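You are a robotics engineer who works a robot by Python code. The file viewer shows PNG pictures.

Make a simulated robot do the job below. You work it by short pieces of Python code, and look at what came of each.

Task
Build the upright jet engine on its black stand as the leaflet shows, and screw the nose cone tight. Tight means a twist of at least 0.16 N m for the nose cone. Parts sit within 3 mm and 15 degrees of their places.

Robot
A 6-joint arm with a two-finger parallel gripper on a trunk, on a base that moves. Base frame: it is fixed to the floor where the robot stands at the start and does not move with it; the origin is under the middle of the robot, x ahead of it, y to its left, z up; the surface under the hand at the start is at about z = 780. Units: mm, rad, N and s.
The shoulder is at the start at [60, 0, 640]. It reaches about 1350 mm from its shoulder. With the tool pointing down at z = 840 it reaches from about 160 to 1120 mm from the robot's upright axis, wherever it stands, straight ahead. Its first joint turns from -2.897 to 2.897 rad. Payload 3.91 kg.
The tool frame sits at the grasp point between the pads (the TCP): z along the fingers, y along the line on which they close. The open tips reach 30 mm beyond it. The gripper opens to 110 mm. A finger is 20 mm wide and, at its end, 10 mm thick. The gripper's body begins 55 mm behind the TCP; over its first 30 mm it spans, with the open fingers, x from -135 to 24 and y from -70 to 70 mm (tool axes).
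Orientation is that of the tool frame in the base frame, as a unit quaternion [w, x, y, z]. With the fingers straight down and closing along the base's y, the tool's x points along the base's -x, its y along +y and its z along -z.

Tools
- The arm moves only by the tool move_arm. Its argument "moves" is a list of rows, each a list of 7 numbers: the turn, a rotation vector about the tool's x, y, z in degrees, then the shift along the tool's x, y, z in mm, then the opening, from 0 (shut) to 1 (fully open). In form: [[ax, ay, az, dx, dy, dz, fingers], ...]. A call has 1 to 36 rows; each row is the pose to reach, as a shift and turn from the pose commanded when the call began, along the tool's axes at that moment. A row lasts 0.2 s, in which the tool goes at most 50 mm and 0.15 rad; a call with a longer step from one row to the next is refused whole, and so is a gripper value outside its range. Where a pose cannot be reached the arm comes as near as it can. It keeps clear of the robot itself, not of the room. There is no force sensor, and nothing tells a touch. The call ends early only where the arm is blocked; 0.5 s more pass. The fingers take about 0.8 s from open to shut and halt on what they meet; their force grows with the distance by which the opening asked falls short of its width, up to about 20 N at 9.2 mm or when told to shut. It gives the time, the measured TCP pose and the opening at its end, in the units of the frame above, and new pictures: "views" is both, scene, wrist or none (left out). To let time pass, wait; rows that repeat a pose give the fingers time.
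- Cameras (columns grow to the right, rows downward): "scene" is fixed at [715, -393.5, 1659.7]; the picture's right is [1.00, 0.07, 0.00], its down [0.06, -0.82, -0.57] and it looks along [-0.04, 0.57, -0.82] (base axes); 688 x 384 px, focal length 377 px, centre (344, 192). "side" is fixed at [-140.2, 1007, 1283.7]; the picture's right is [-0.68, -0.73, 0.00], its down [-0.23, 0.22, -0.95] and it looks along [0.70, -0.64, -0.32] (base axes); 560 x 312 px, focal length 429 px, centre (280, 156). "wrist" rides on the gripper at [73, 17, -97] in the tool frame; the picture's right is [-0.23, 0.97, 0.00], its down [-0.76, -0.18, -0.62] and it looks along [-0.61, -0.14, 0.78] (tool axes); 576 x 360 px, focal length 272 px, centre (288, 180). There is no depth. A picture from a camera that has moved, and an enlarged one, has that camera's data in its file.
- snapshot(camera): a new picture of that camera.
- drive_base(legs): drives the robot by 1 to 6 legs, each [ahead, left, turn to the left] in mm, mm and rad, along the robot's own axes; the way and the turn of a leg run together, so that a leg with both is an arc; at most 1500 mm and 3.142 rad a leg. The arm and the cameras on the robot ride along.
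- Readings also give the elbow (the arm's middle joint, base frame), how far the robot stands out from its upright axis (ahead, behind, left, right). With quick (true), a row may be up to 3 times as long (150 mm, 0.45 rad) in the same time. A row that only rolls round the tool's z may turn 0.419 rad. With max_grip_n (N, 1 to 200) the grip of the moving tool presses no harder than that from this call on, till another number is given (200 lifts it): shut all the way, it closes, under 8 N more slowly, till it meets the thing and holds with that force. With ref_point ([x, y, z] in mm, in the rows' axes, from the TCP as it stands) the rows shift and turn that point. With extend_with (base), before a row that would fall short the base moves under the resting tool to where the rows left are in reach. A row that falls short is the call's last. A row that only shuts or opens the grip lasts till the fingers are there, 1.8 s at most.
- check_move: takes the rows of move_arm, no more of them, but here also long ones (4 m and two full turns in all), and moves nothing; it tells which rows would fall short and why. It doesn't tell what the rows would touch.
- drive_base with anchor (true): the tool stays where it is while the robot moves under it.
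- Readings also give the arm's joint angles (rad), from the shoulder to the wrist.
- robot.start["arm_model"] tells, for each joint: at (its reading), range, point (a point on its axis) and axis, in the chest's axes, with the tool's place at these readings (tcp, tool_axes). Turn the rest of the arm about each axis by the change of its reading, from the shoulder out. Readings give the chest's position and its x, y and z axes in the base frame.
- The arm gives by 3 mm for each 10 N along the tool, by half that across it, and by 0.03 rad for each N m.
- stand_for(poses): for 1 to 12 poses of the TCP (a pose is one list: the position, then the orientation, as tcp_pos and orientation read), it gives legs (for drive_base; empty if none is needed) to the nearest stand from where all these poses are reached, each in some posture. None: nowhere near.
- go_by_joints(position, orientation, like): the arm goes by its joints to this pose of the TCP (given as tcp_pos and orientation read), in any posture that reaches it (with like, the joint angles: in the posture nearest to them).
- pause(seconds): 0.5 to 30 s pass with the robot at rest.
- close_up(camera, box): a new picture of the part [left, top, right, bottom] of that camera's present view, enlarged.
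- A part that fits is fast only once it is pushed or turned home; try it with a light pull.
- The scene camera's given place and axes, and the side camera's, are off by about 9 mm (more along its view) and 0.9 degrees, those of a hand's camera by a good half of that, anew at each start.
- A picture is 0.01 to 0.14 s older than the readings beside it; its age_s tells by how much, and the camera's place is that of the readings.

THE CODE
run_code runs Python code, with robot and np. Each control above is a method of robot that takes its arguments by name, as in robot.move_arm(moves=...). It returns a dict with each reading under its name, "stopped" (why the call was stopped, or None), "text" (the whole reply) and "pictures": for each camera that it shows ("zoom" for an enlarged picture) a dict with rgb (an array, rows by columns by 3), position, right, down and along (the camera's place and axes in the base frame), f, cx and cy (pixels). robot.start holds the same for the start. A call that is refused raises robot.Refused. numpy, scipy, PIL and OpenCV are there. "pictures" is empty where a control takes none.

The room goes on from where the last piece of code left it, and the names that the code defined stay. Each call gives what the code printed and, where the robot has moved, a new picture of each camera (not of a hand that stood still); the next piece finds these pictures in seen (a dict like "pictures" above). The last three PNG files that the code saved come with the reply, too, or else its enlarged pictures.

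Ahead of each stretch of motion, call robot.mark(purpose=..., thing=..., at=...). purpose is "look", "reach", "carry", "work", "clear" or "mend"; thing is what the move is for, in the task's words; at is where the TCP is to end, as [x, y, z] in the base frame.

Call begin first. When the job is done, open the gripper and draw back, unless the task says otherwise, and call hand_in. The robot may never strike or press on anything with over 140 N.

Request:
begin()

```text
The code runs in /workdir/runs/start0.
t: 0.0
tcp_pos: [596.1, 327.6, 1113.0]
orientation: [-0.001, 0.001, 1.0, -0.001]
grip_width: 109.8
joint angles: [-0.55, 0.063, 0.0, 1.424, 0.0, 1.653, 0.55]
elbow: [130.4, 43.1, 1228.2]
robot x, y, heading: [0.9, -2.5, 0.005]
stands out: [733.0, 305.0, 398.0, 305.0]
chest position: [62.7, 0.7, 639.1]
chest axes: [[1.0, 0.0, -0.003], [0.0, 1.0, -0.0012], [0.003, 0.0012, 1.0]]
at 0 s; pictures: scene, wrist, side
```

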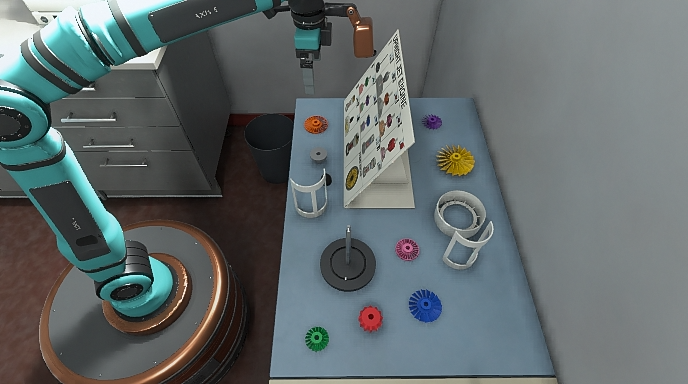

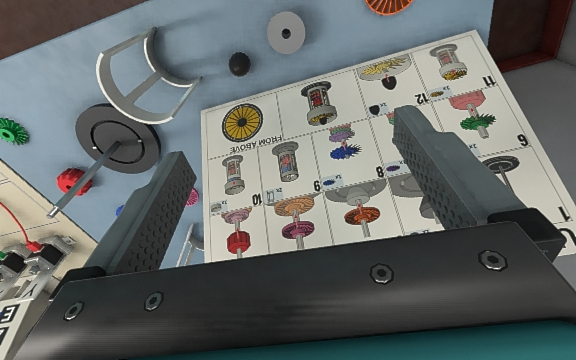

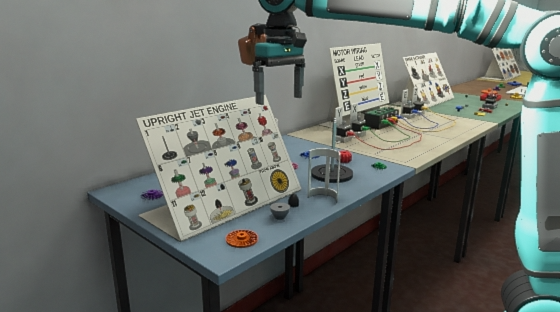

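```python
from PIL import Image
import os
print(robot.start.keys()); print(robot.start['arm_model']); print(robot.start['text'])
def save(p,name,scale=1):
    im=Image.fromarray(p['rgb'] if isinstance(p,dict) else p)
    if scale!=1: im=im.resize((int(im.width*scale),int(im.height*scale)),Image.LANCZOS)
    im.save(name)
r=robot.close_up(camera='side',box=[130,90,310,245]); print(r['text']); print({k:(v if k!='rgb' else v.shape) for k,v in r['pictures']['zoom'].items()})
save(r['pictures']['zoom'],'a.png',2)
r=robot.close_up(camera='wrist',box=[190,20,520,270]); save(r['pictures']['zoom'],'b.png',2)
r=robot.close_up(camera='scene',box=[260,80,560,384]); save(r['pictures']['zoom'],'c.png',2)
```

```text
dict_keys(['stopped', 'text', 't', 'tcp_pos', 'orientation', 'grip_width', 'joint angles', 'elbow', 'robot x, y, heading', 'stands out', 'chest position', 'chest axes', 'pictures', 'arm_model'])
{'at': [-0.54943, 0.06318, 0.0, 1.42401, -0.00087, 1.65248, 0.54943], 'range': [[-2.86234, 2.86234], [-1.46608, 2.05949], [0.0, 0.0], [0.03491, 2.56563], [-2.86234, 2.86234], [-2.00713, 2.00713], [-3.00197, 3.00197]], 'point': [[-1.5, -0.6, -149.3], [-1.9, -0.8, 0.7], [7.2, 4.9, 178.2], [67.7, 42.2, 589.7], [213.0, 131.2, 650.9], [529.1, 324.8, 683.1], [529.5, 324.9, 613.1]], 'axis': [[0.003, 0.0012, -1.0], [-0.5223, 0.8528, -0.0005], [0.0, 0.0, 0.0], [-0.5223, 0.8528, -0.0005], [0.8496, 0.5203, 0.0867], [-0.5222, 0.8528, -0.0014], [0.005, 0.0015, -1.0]], 'slides': [False, False, False, False, False, False, False], 'tcp': [530.1, 325.1, 478.1], 'tool_axes': [[-1.0, 0.0, -0.005], [0.0, 1.0, 0.0015], [0.005, 0.0015, -1.0]]}
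t: 0.0
tcp_pos: [596.1, 327.6, 1113.0]
orientation: [-0.001, 0.001, 1.0, -0.001]
grip_width: 109.8
joint angles: [-0.55, 0.063, 0.0, 1.424, 0.0, 1.653, 0.55]
elbow: [130.4, 43.1, 1228.2]
robot x, y, heading: [0.9, -2.5, 0.005]
stands out: [733.0, 305.0, 398.0, 305.0]
chest position: [62.7, 0.7, 639.1]
chest axes: [[1.0, 0.0, -0.003], [0.0, 1.0, -0.0012], [0.003, 0.0012, 1.0]]
2.01 times; it has an f, cx and cy of its own
{'position': array([-140.2, 1007. , 1283.7]), 'right': array([-0.6782, -0.7349,  0.    ]), 'down': array([-0.2347,  0.2165, -0.9477]), 'along': array([ 0.6964, -0.6427, -0.3193]), 'f': 862.7, 'cx': 400.8, 'cy': 132.9, 'age_s': 0.031, 'rgb': (312, 560, 3)}
at 0 s; pictures: a.png, b.png, c.png
```

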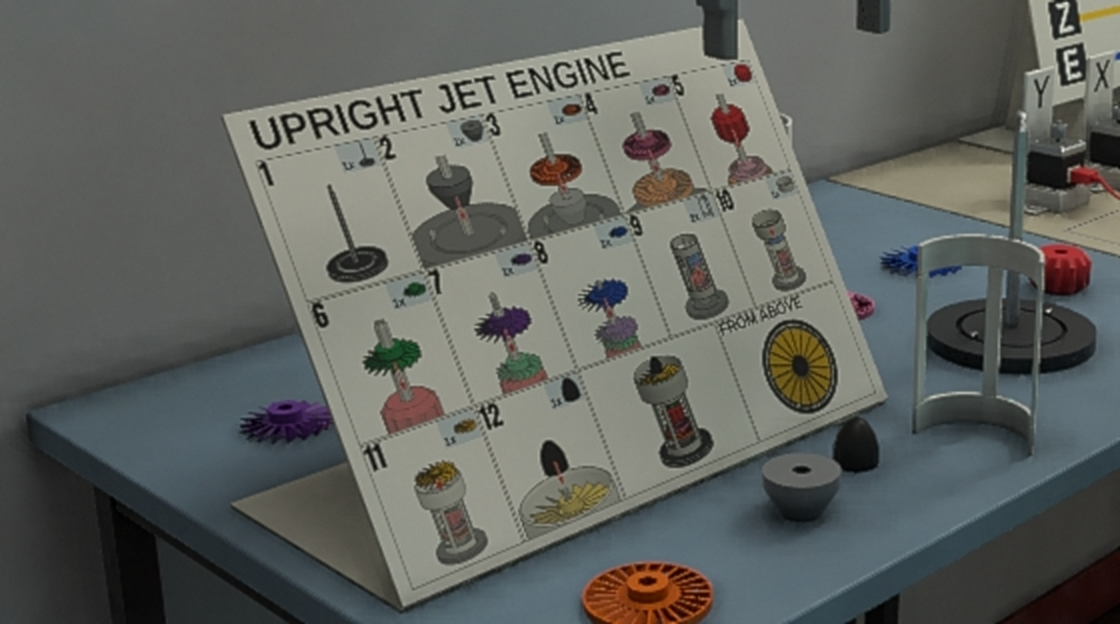

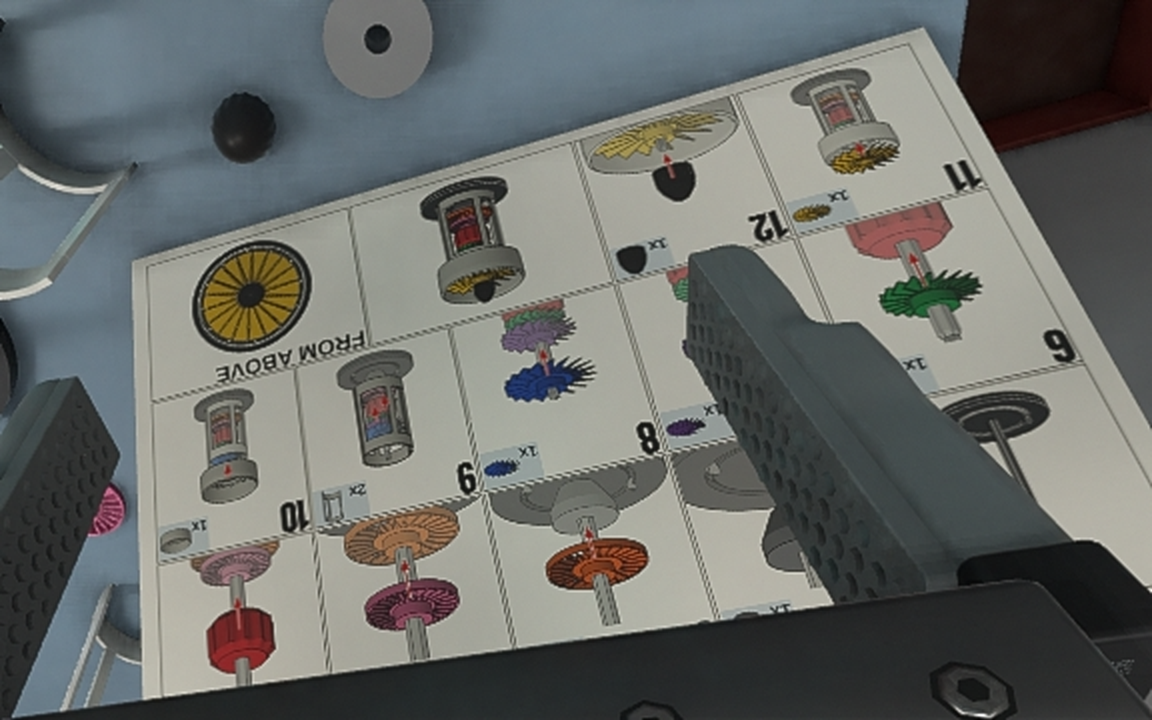

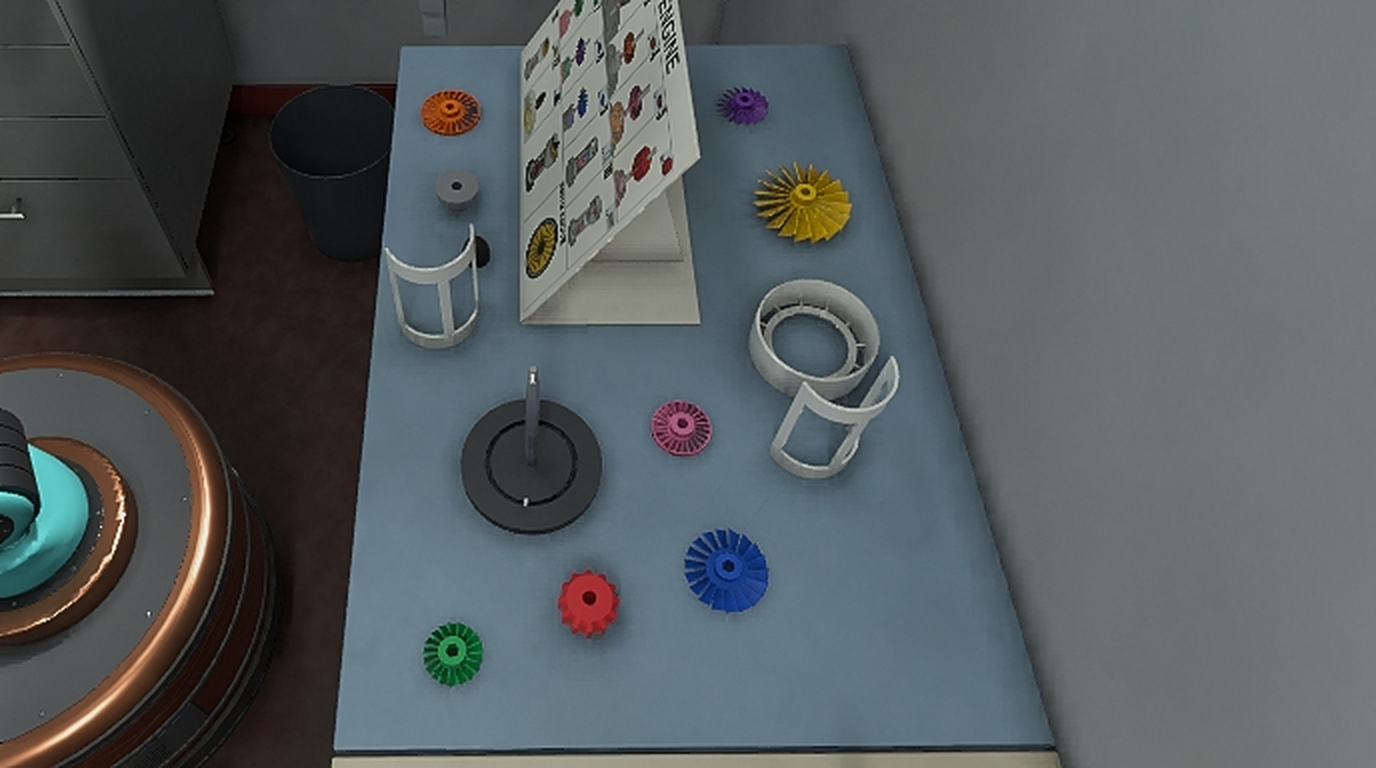

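```python
def zoom(cam,box,name=None,scale=2):
    r=robot.close_up(camera=cam,box=[float(b) for b in box]); p=r['pictures']['zoom']
    if name: save(p,name,scale)
    return p
zoom('side',[140,108,230,160],'a.png',2.5)
zoom('side',[200,98,290,150],'b.png',2.5)
zoom('side',[215,135,305,200],'c.png',2.5)
```

```text
at 0 s; pictures: a.png, b.png, c.png
```

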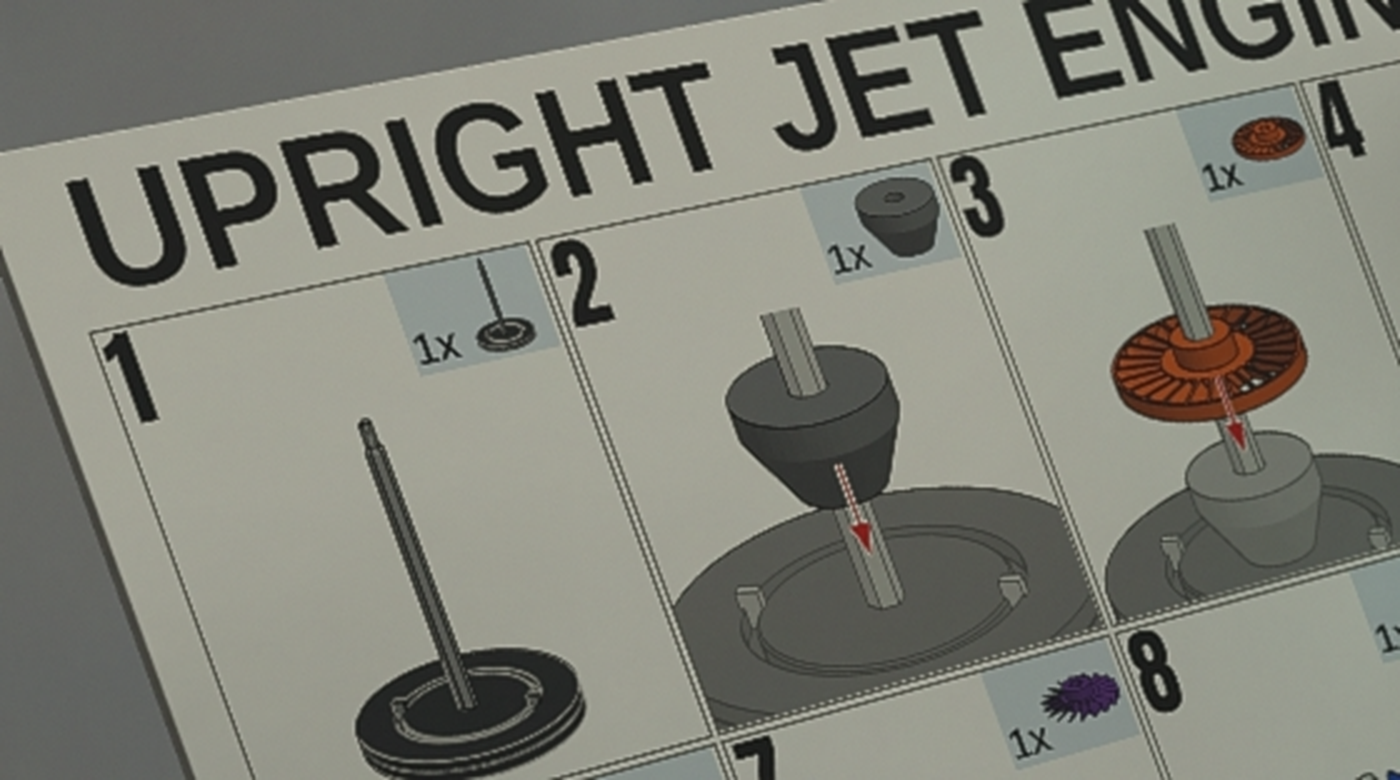

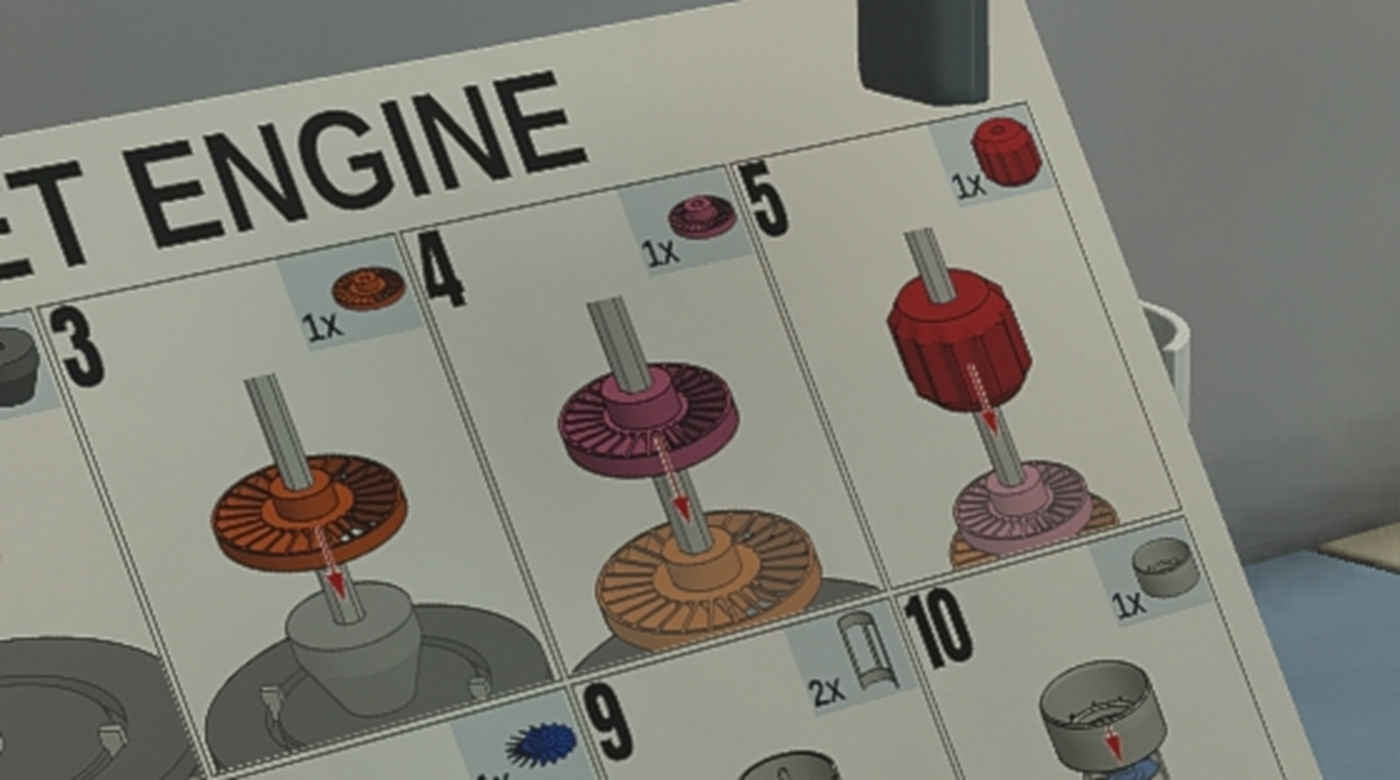

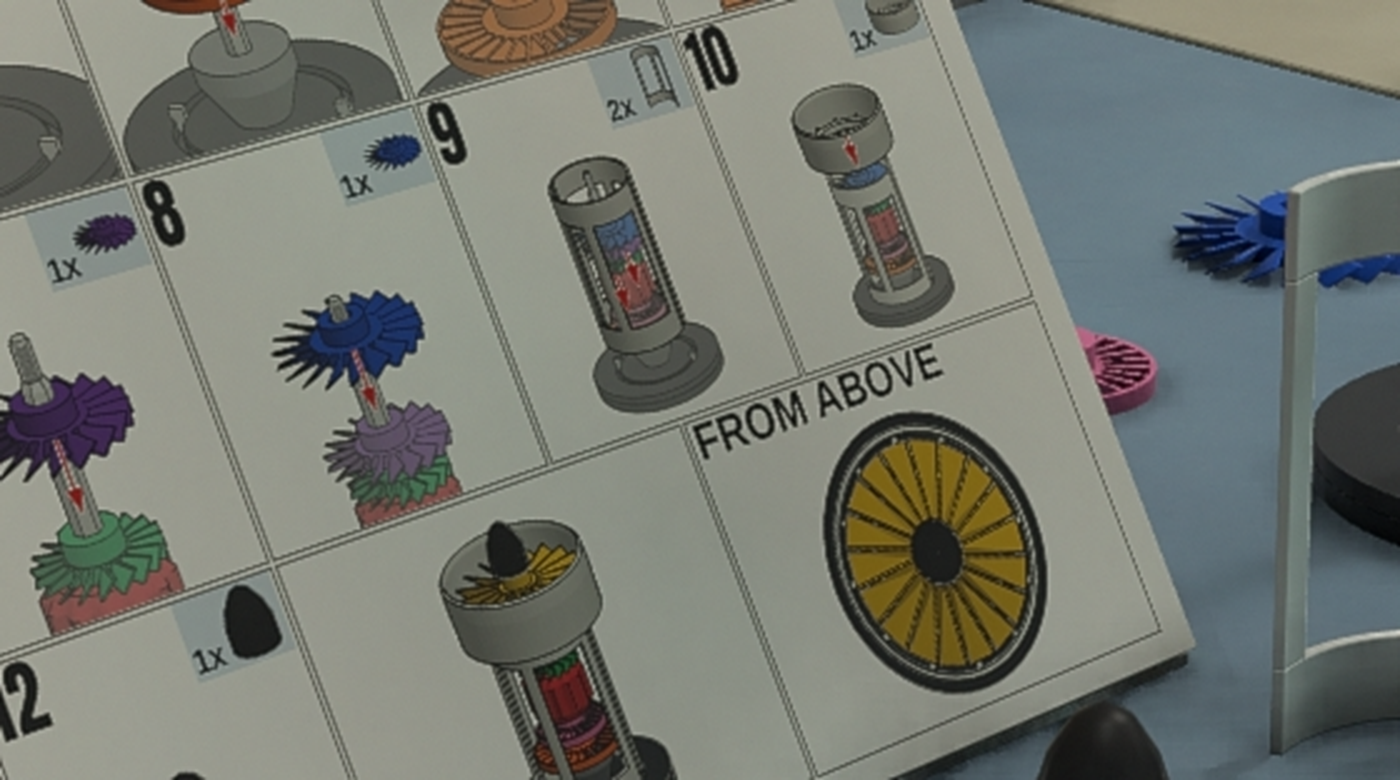

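```python
def zoomrot(cam,box,name,scale=2):
    p=zoom(cam,box); save(p['rgb'][::-1,::-1].copy(),name,scale)
zoomrot('wrist',[210,130,310,200],'a.png',2.5)
zoomrot('wrist',[280,70,380,135],'b.png',2.5)
zoomrot('wrist',[350,35,480,120],'c.png',2.5)
```

```text
at 0 s; pictures: a.png, b.png, c.png
```

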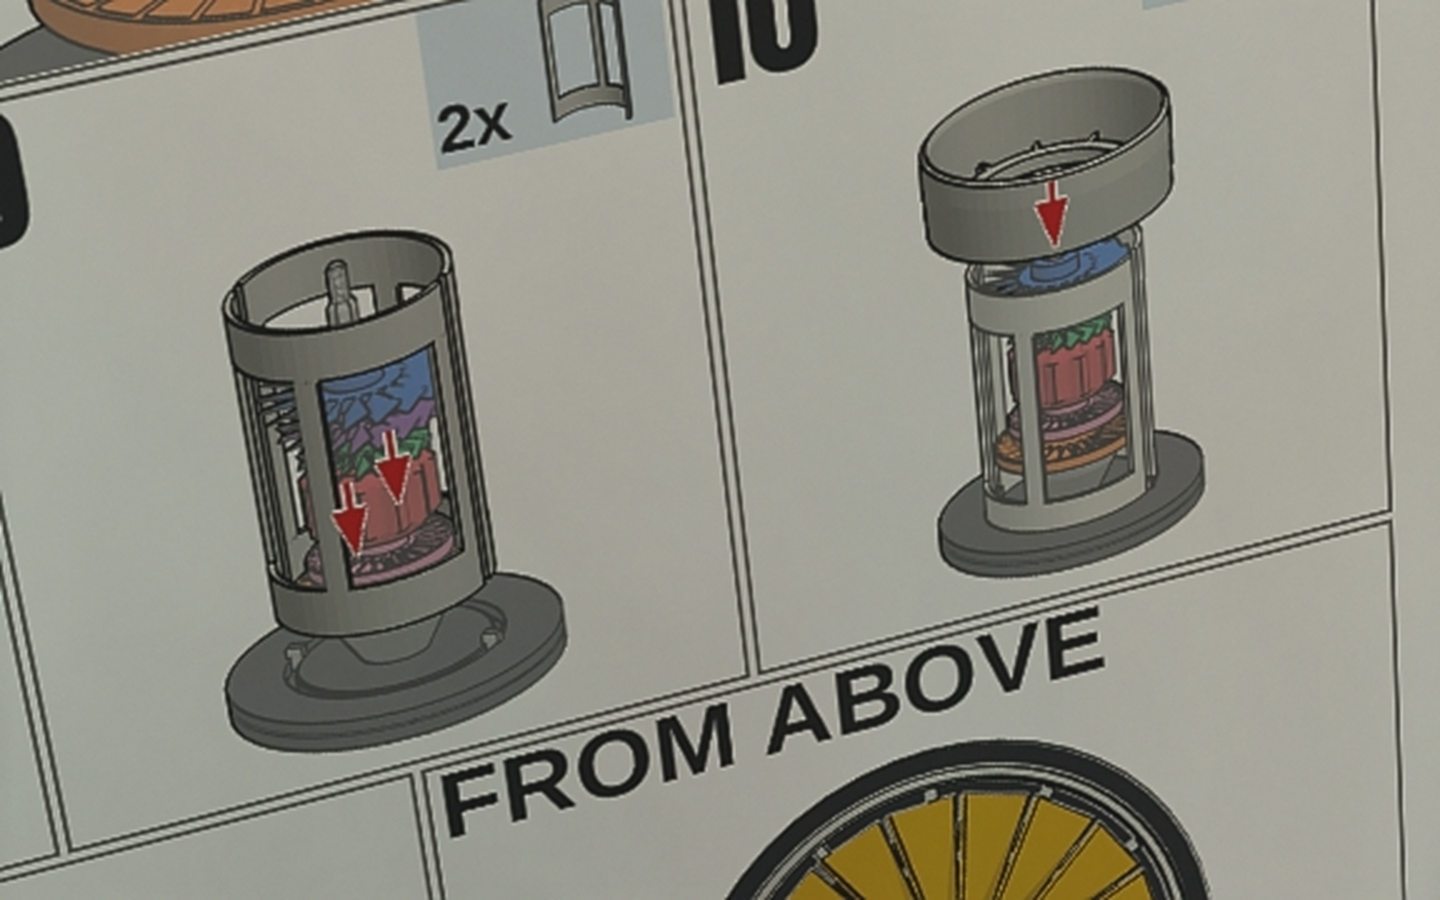

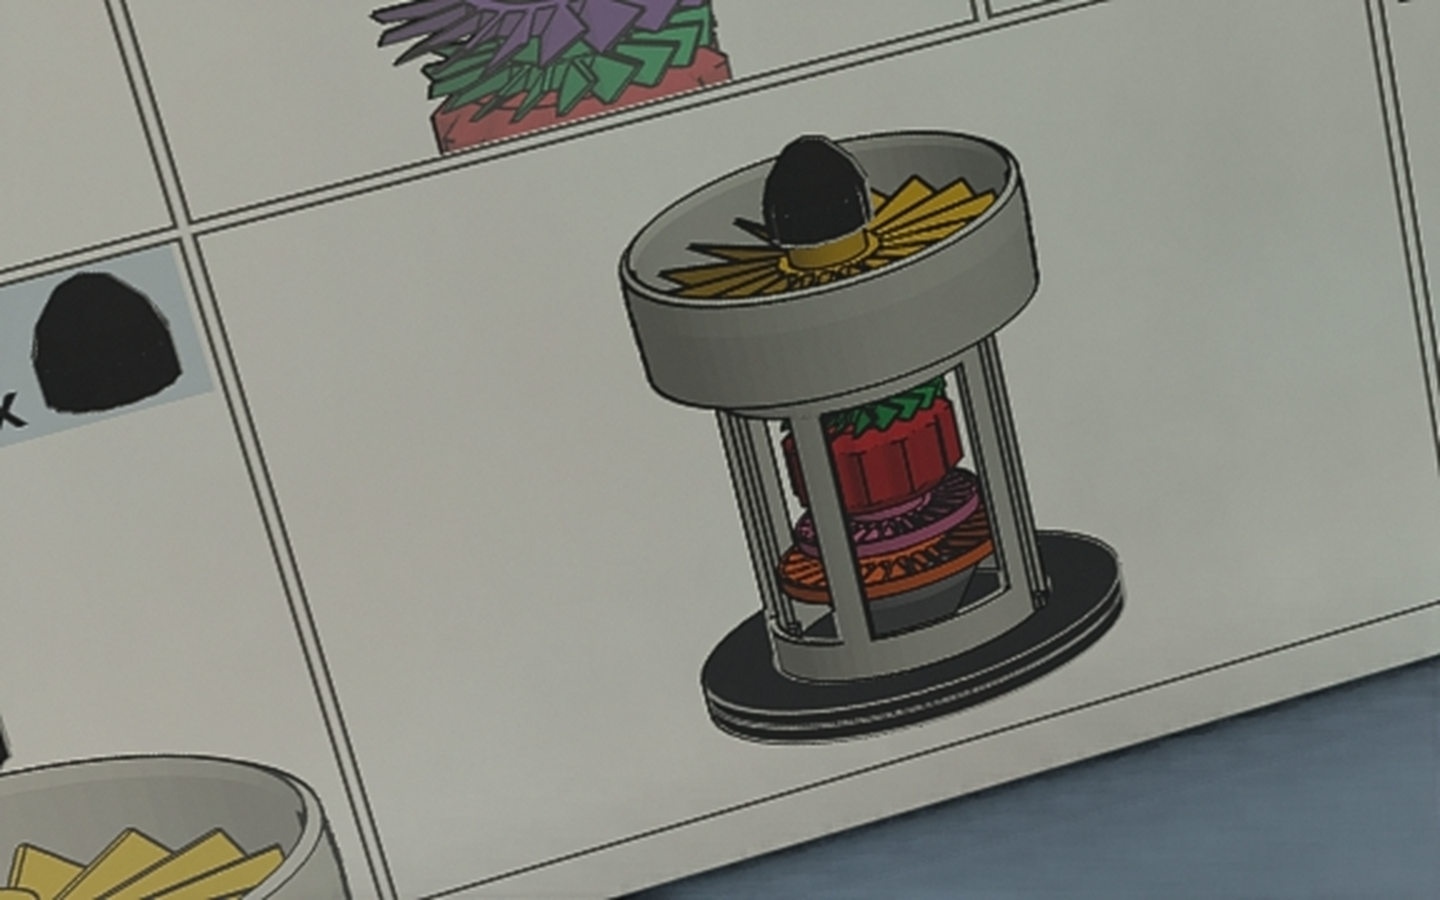

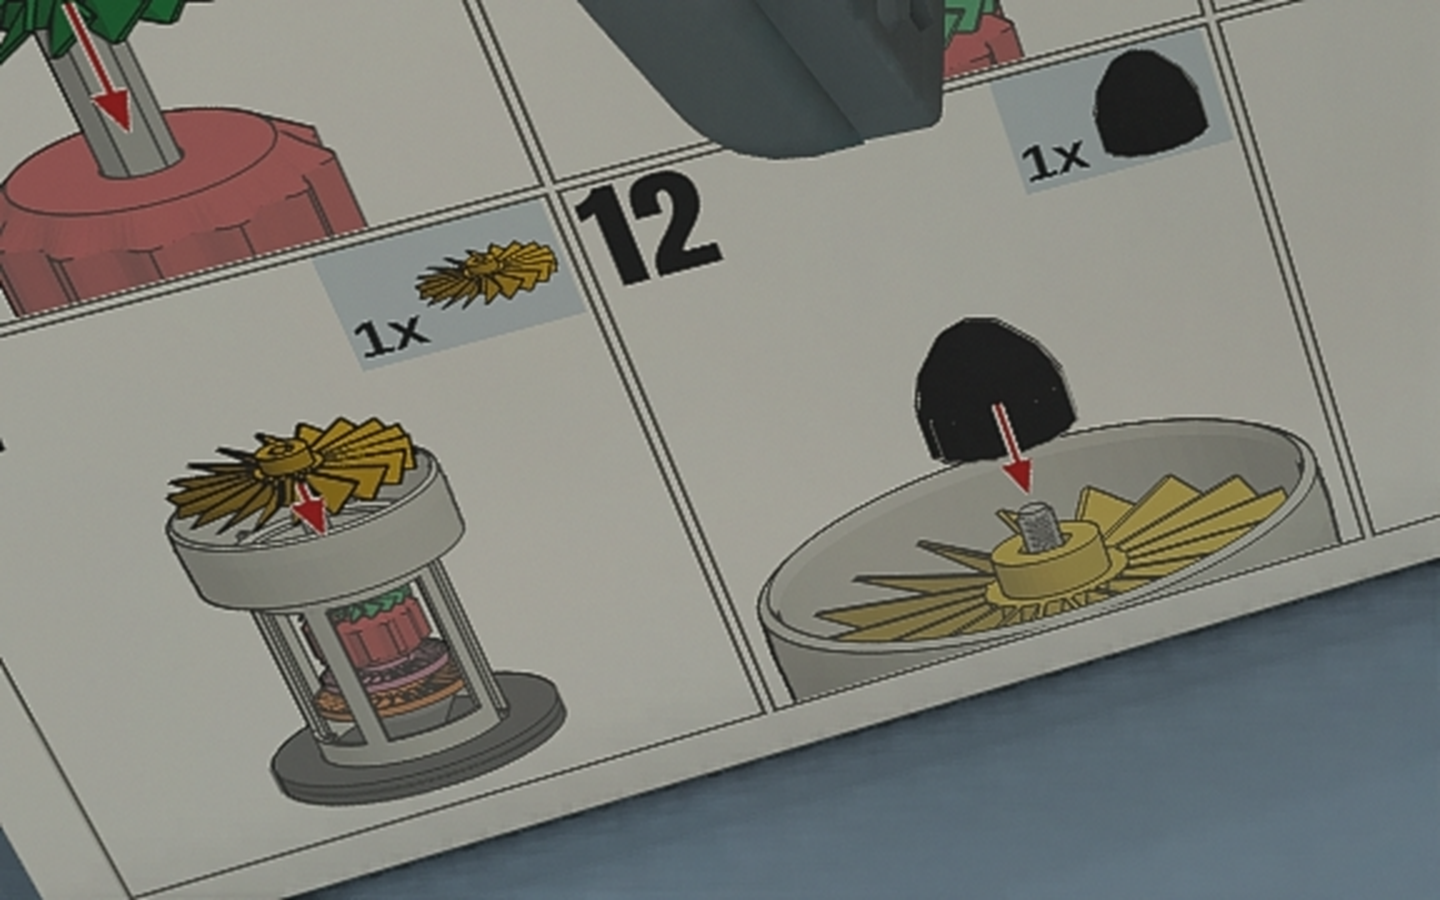

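```python
zoom('scene',[300,220,400,295],'a.png',2)
zoom('scene',[415,185,515,275],'b.png',2)
zoom('side',[270,105,370,215],'c.png',2.5)
```

```text
at 0 s; pictures: a.png, b.png, c.png
```

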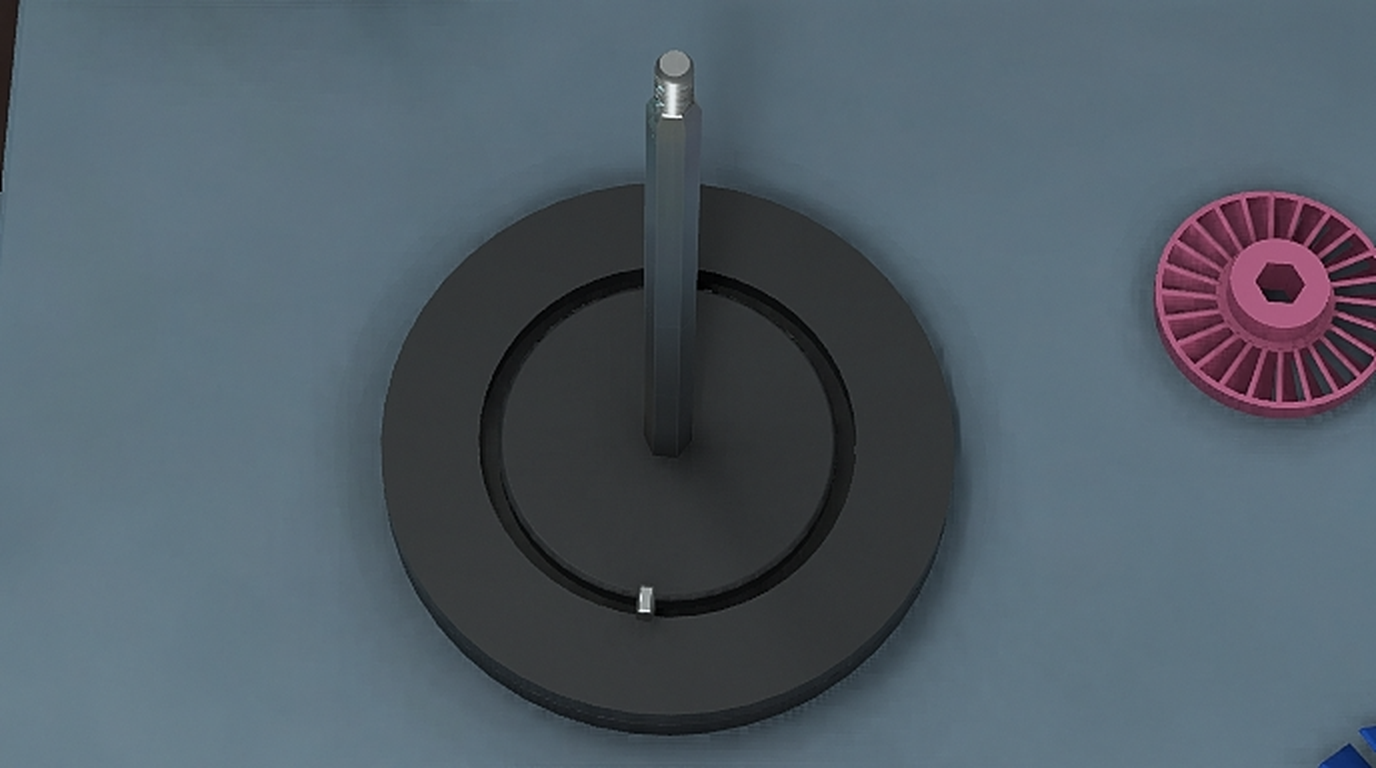

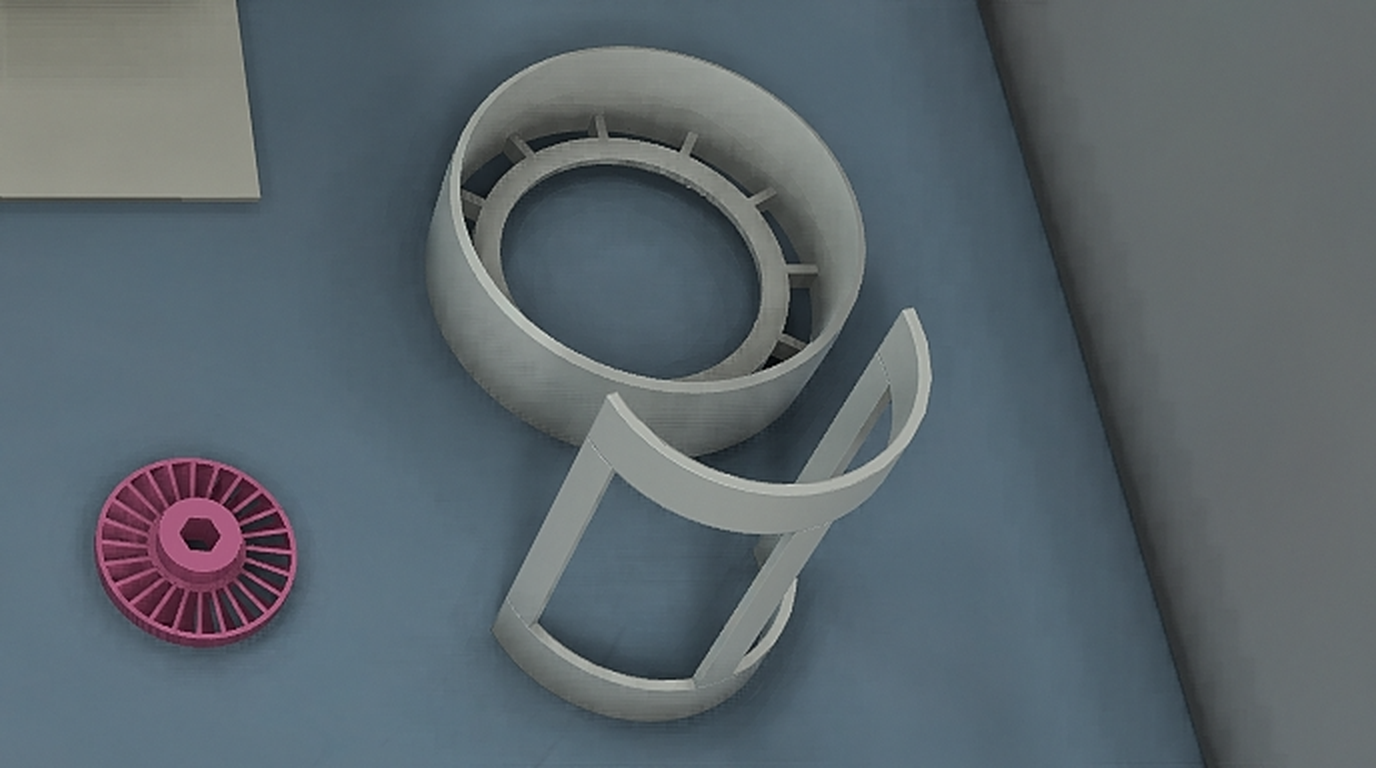

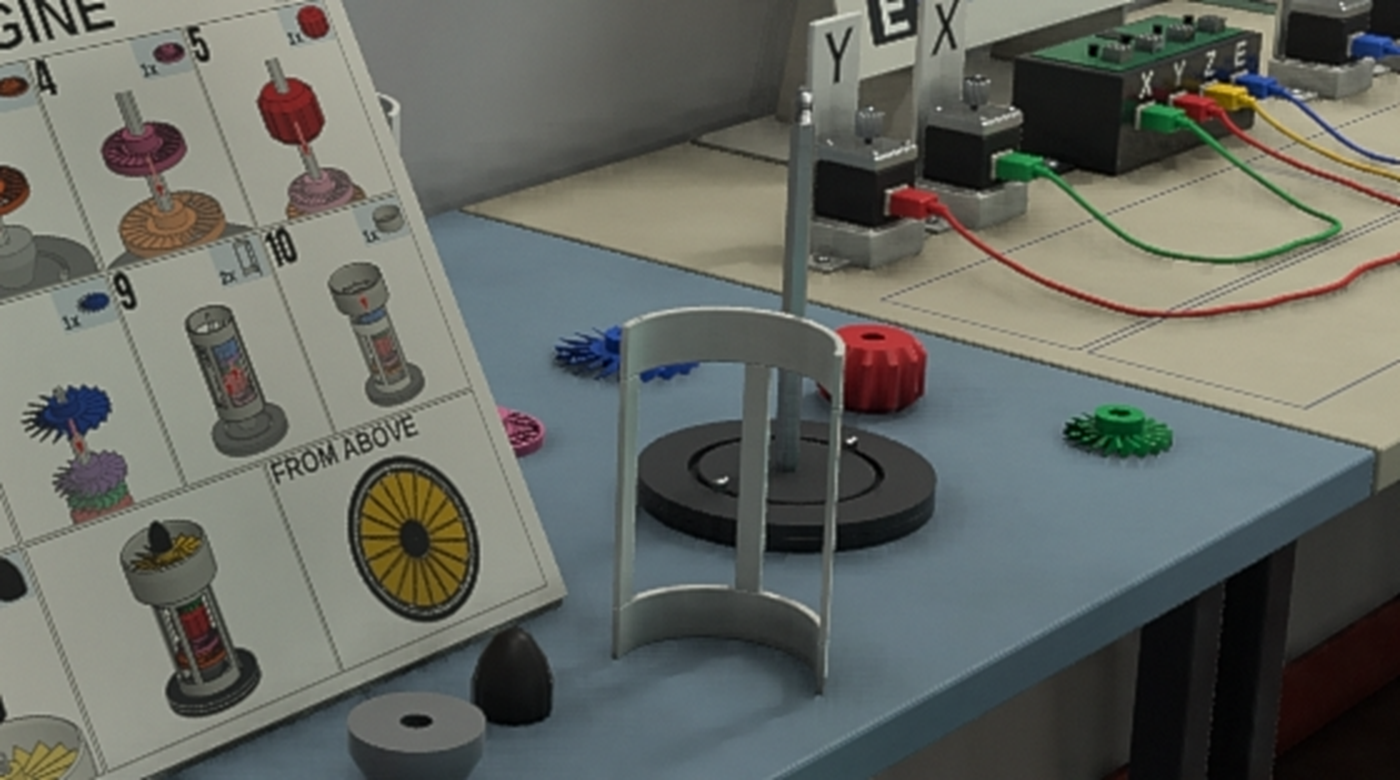

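```python
Z={}
Z['s1']=zoom('scene',[280,108,380,172],'a.png',2)
Z['s2']=zoom('scene',[295,290,400,354],'b.png',2)
Z['s3']=zoom('scene',[395,112,495,176],'c.png',2)
for k in Z: print({a:b for a,b in Z[k].items() if a!='rgb'})
```

```text
{'position': array([ 715. , -393.5, 1659.7]), 'right': array([0.9977, 0.0684, 0.    ]), 'down': array([ 0.0562, -0.8197, -0.57  ]), 'along': array([-0.039 ,  0.5687, -0.8216]), 'f': 2262.7, 'cx': 428.0, 'cy': 504.0, 'age_s': 0.029}
{'position': array([ 715. , -393.5, 1659.7]), 'right': array([0.9977, 0.0684, 0.    ]), 'down': array([ 0.0562, -0.8197, -0.57  ]), 'along': array([-0.039 ,  0.5687, -0.8216]), 'f': 2262.7, 'cx': 323.0, 'cy': -588.0, 'age_s': 0.029}
{'position': array([ 715. , -393.5, 1659.7]), 'right': array([0.9977, 0.0684, 0.    ]), 'down': array([ 0.0562, -0.8197, -0.57  ]), 'along': array([-0.039 ,  0.5687, -0.8216]), 'f': 2262.7, 'cx': -262.0, 'cy': 480.0, 'age_s': 0.029}
at 0 s; pictures: a.png, b.png, c.png
```

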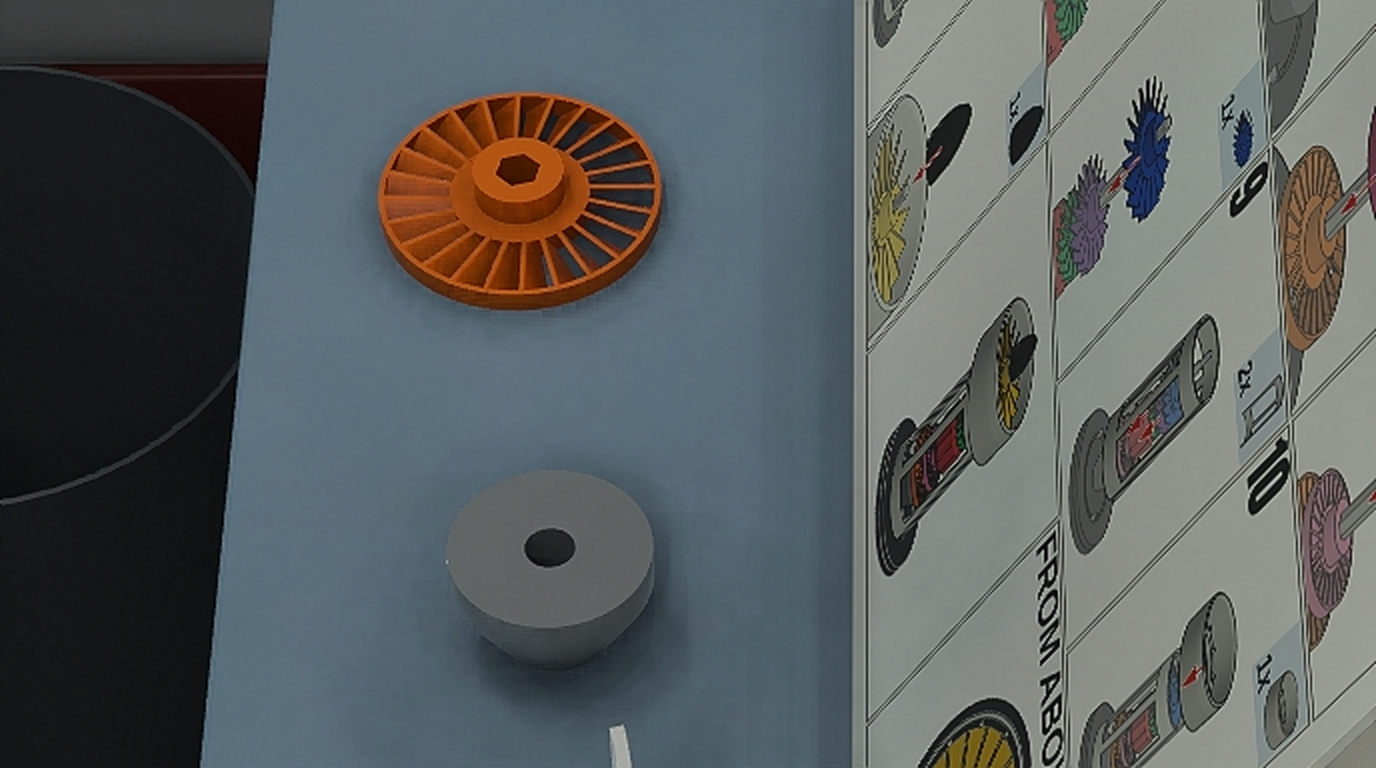

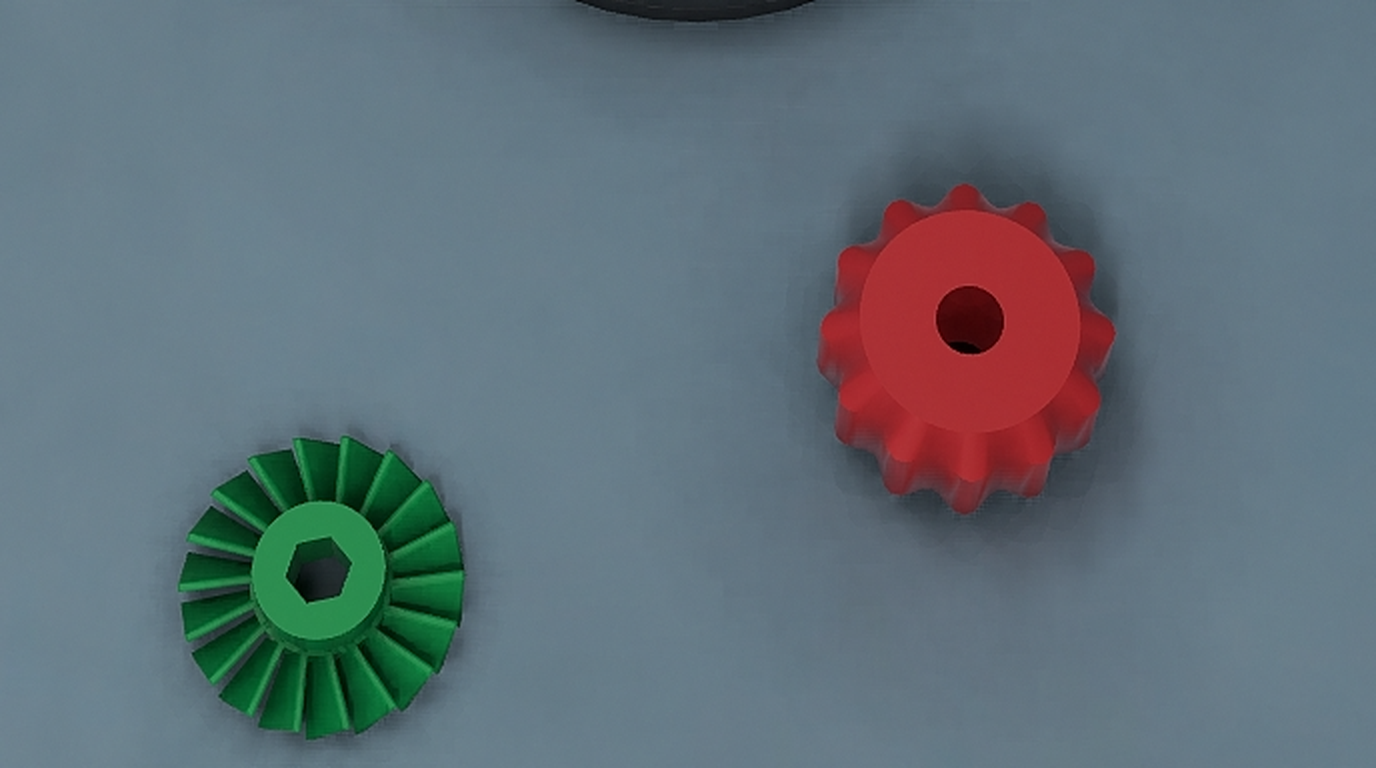

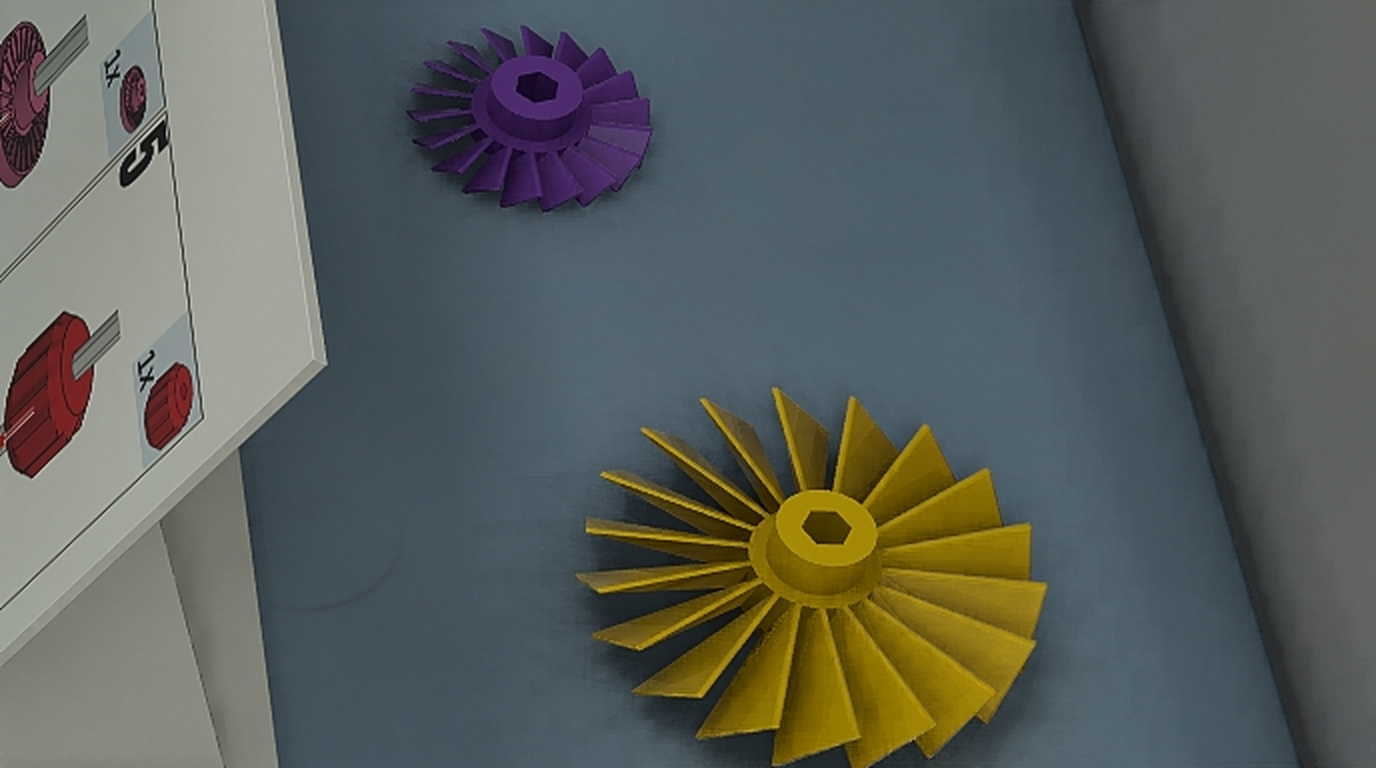

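```python
Z['s4']=zoom('scene',[265,160,365,224],'a.png',2)
Z['w1']=zoom('wrist',[45,100,175,220],'b.png',2)
Z['d1']=zoom('side',[215,190,310,250],'c.png',2.5)
for k in Z: print({a:b for a,b in Z[k].items() if a!='rgb'})
```

```text
{'position': array([ 715. , -393.5, 1659.7]), 'right': array([0.9977, 0.0684, 0.    ]), 'down': array([ 0.0562, -0.8197, -0.57  ]), 'along': array([-0.039 ,  0.5687, -0.8216]), 'f': 2262.7, 'cx': 428.0, 'cy': 504.0, 'age_s': 0.029}
{'position': array([ 715. , -393.5, 1659.7]), 'right': array([0.9977, 0.0684, 0.    ]), 'down': array([ 0.0562, -0.8197, -0.57  ]), 'along': array([-0.039 ,  0.5687, -0.8216]), 'f': 2262.7, 'cx': 323.0, 'cy': -588.0, 'age_s': 0.029}
{'position': array([ 715. , -393.5, 1659.7]), 'right': array([0.9977, 0.0684, 0.    ]), 'down': array([ 0.0562, -0.8197, -0.57  ]), 'along': array([-0.039 ,  0.5687, -0.8216]), 'f': 2262.7, 'cx': -262.0, 'cy': 480.0, 'age_s': 0.029}
{'position': array([ 715. , -393.5, 1659.7]), 'right': array([0.9977, 0.0684, 0.    ]), 'down': array([ 0.0562, -0.8197, -0.57  ]), 'along': array([-0.039 ,  0.5687, -0.8216]), 'f': 2262.7, 'cx': 518.0, 'cy': 192.0, 'age_s': 0.029}
{'position': array([ 524.4,  345.2, 1210.6]), 'right': array([ 0.2293,  0.9733, -0.0015]), 'down': array([ 0.7615, -0.1785,  0.6231]), 'along': array([ 0.6062, -0.1441, -0.7822]), 'f': 817.5, 'cx': 822.0, 'cy': 240.0, 'age_s': 0.029}
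{'position': array([-140.2, 1007. , 1283.7]), 'right': array([-0.6782, -0.7349,  0.    ]), 'down': array([-0.2347,  0.2165, -0.9477]), 'along': array([ 0.6964, -0.6427, -0.3193]), 'f': 2228.8, 'cx': 371.0, 'cy': -176.8, 'age_s': 0.031}
at 0 s; pictures: a.png, b.png, c.png
```

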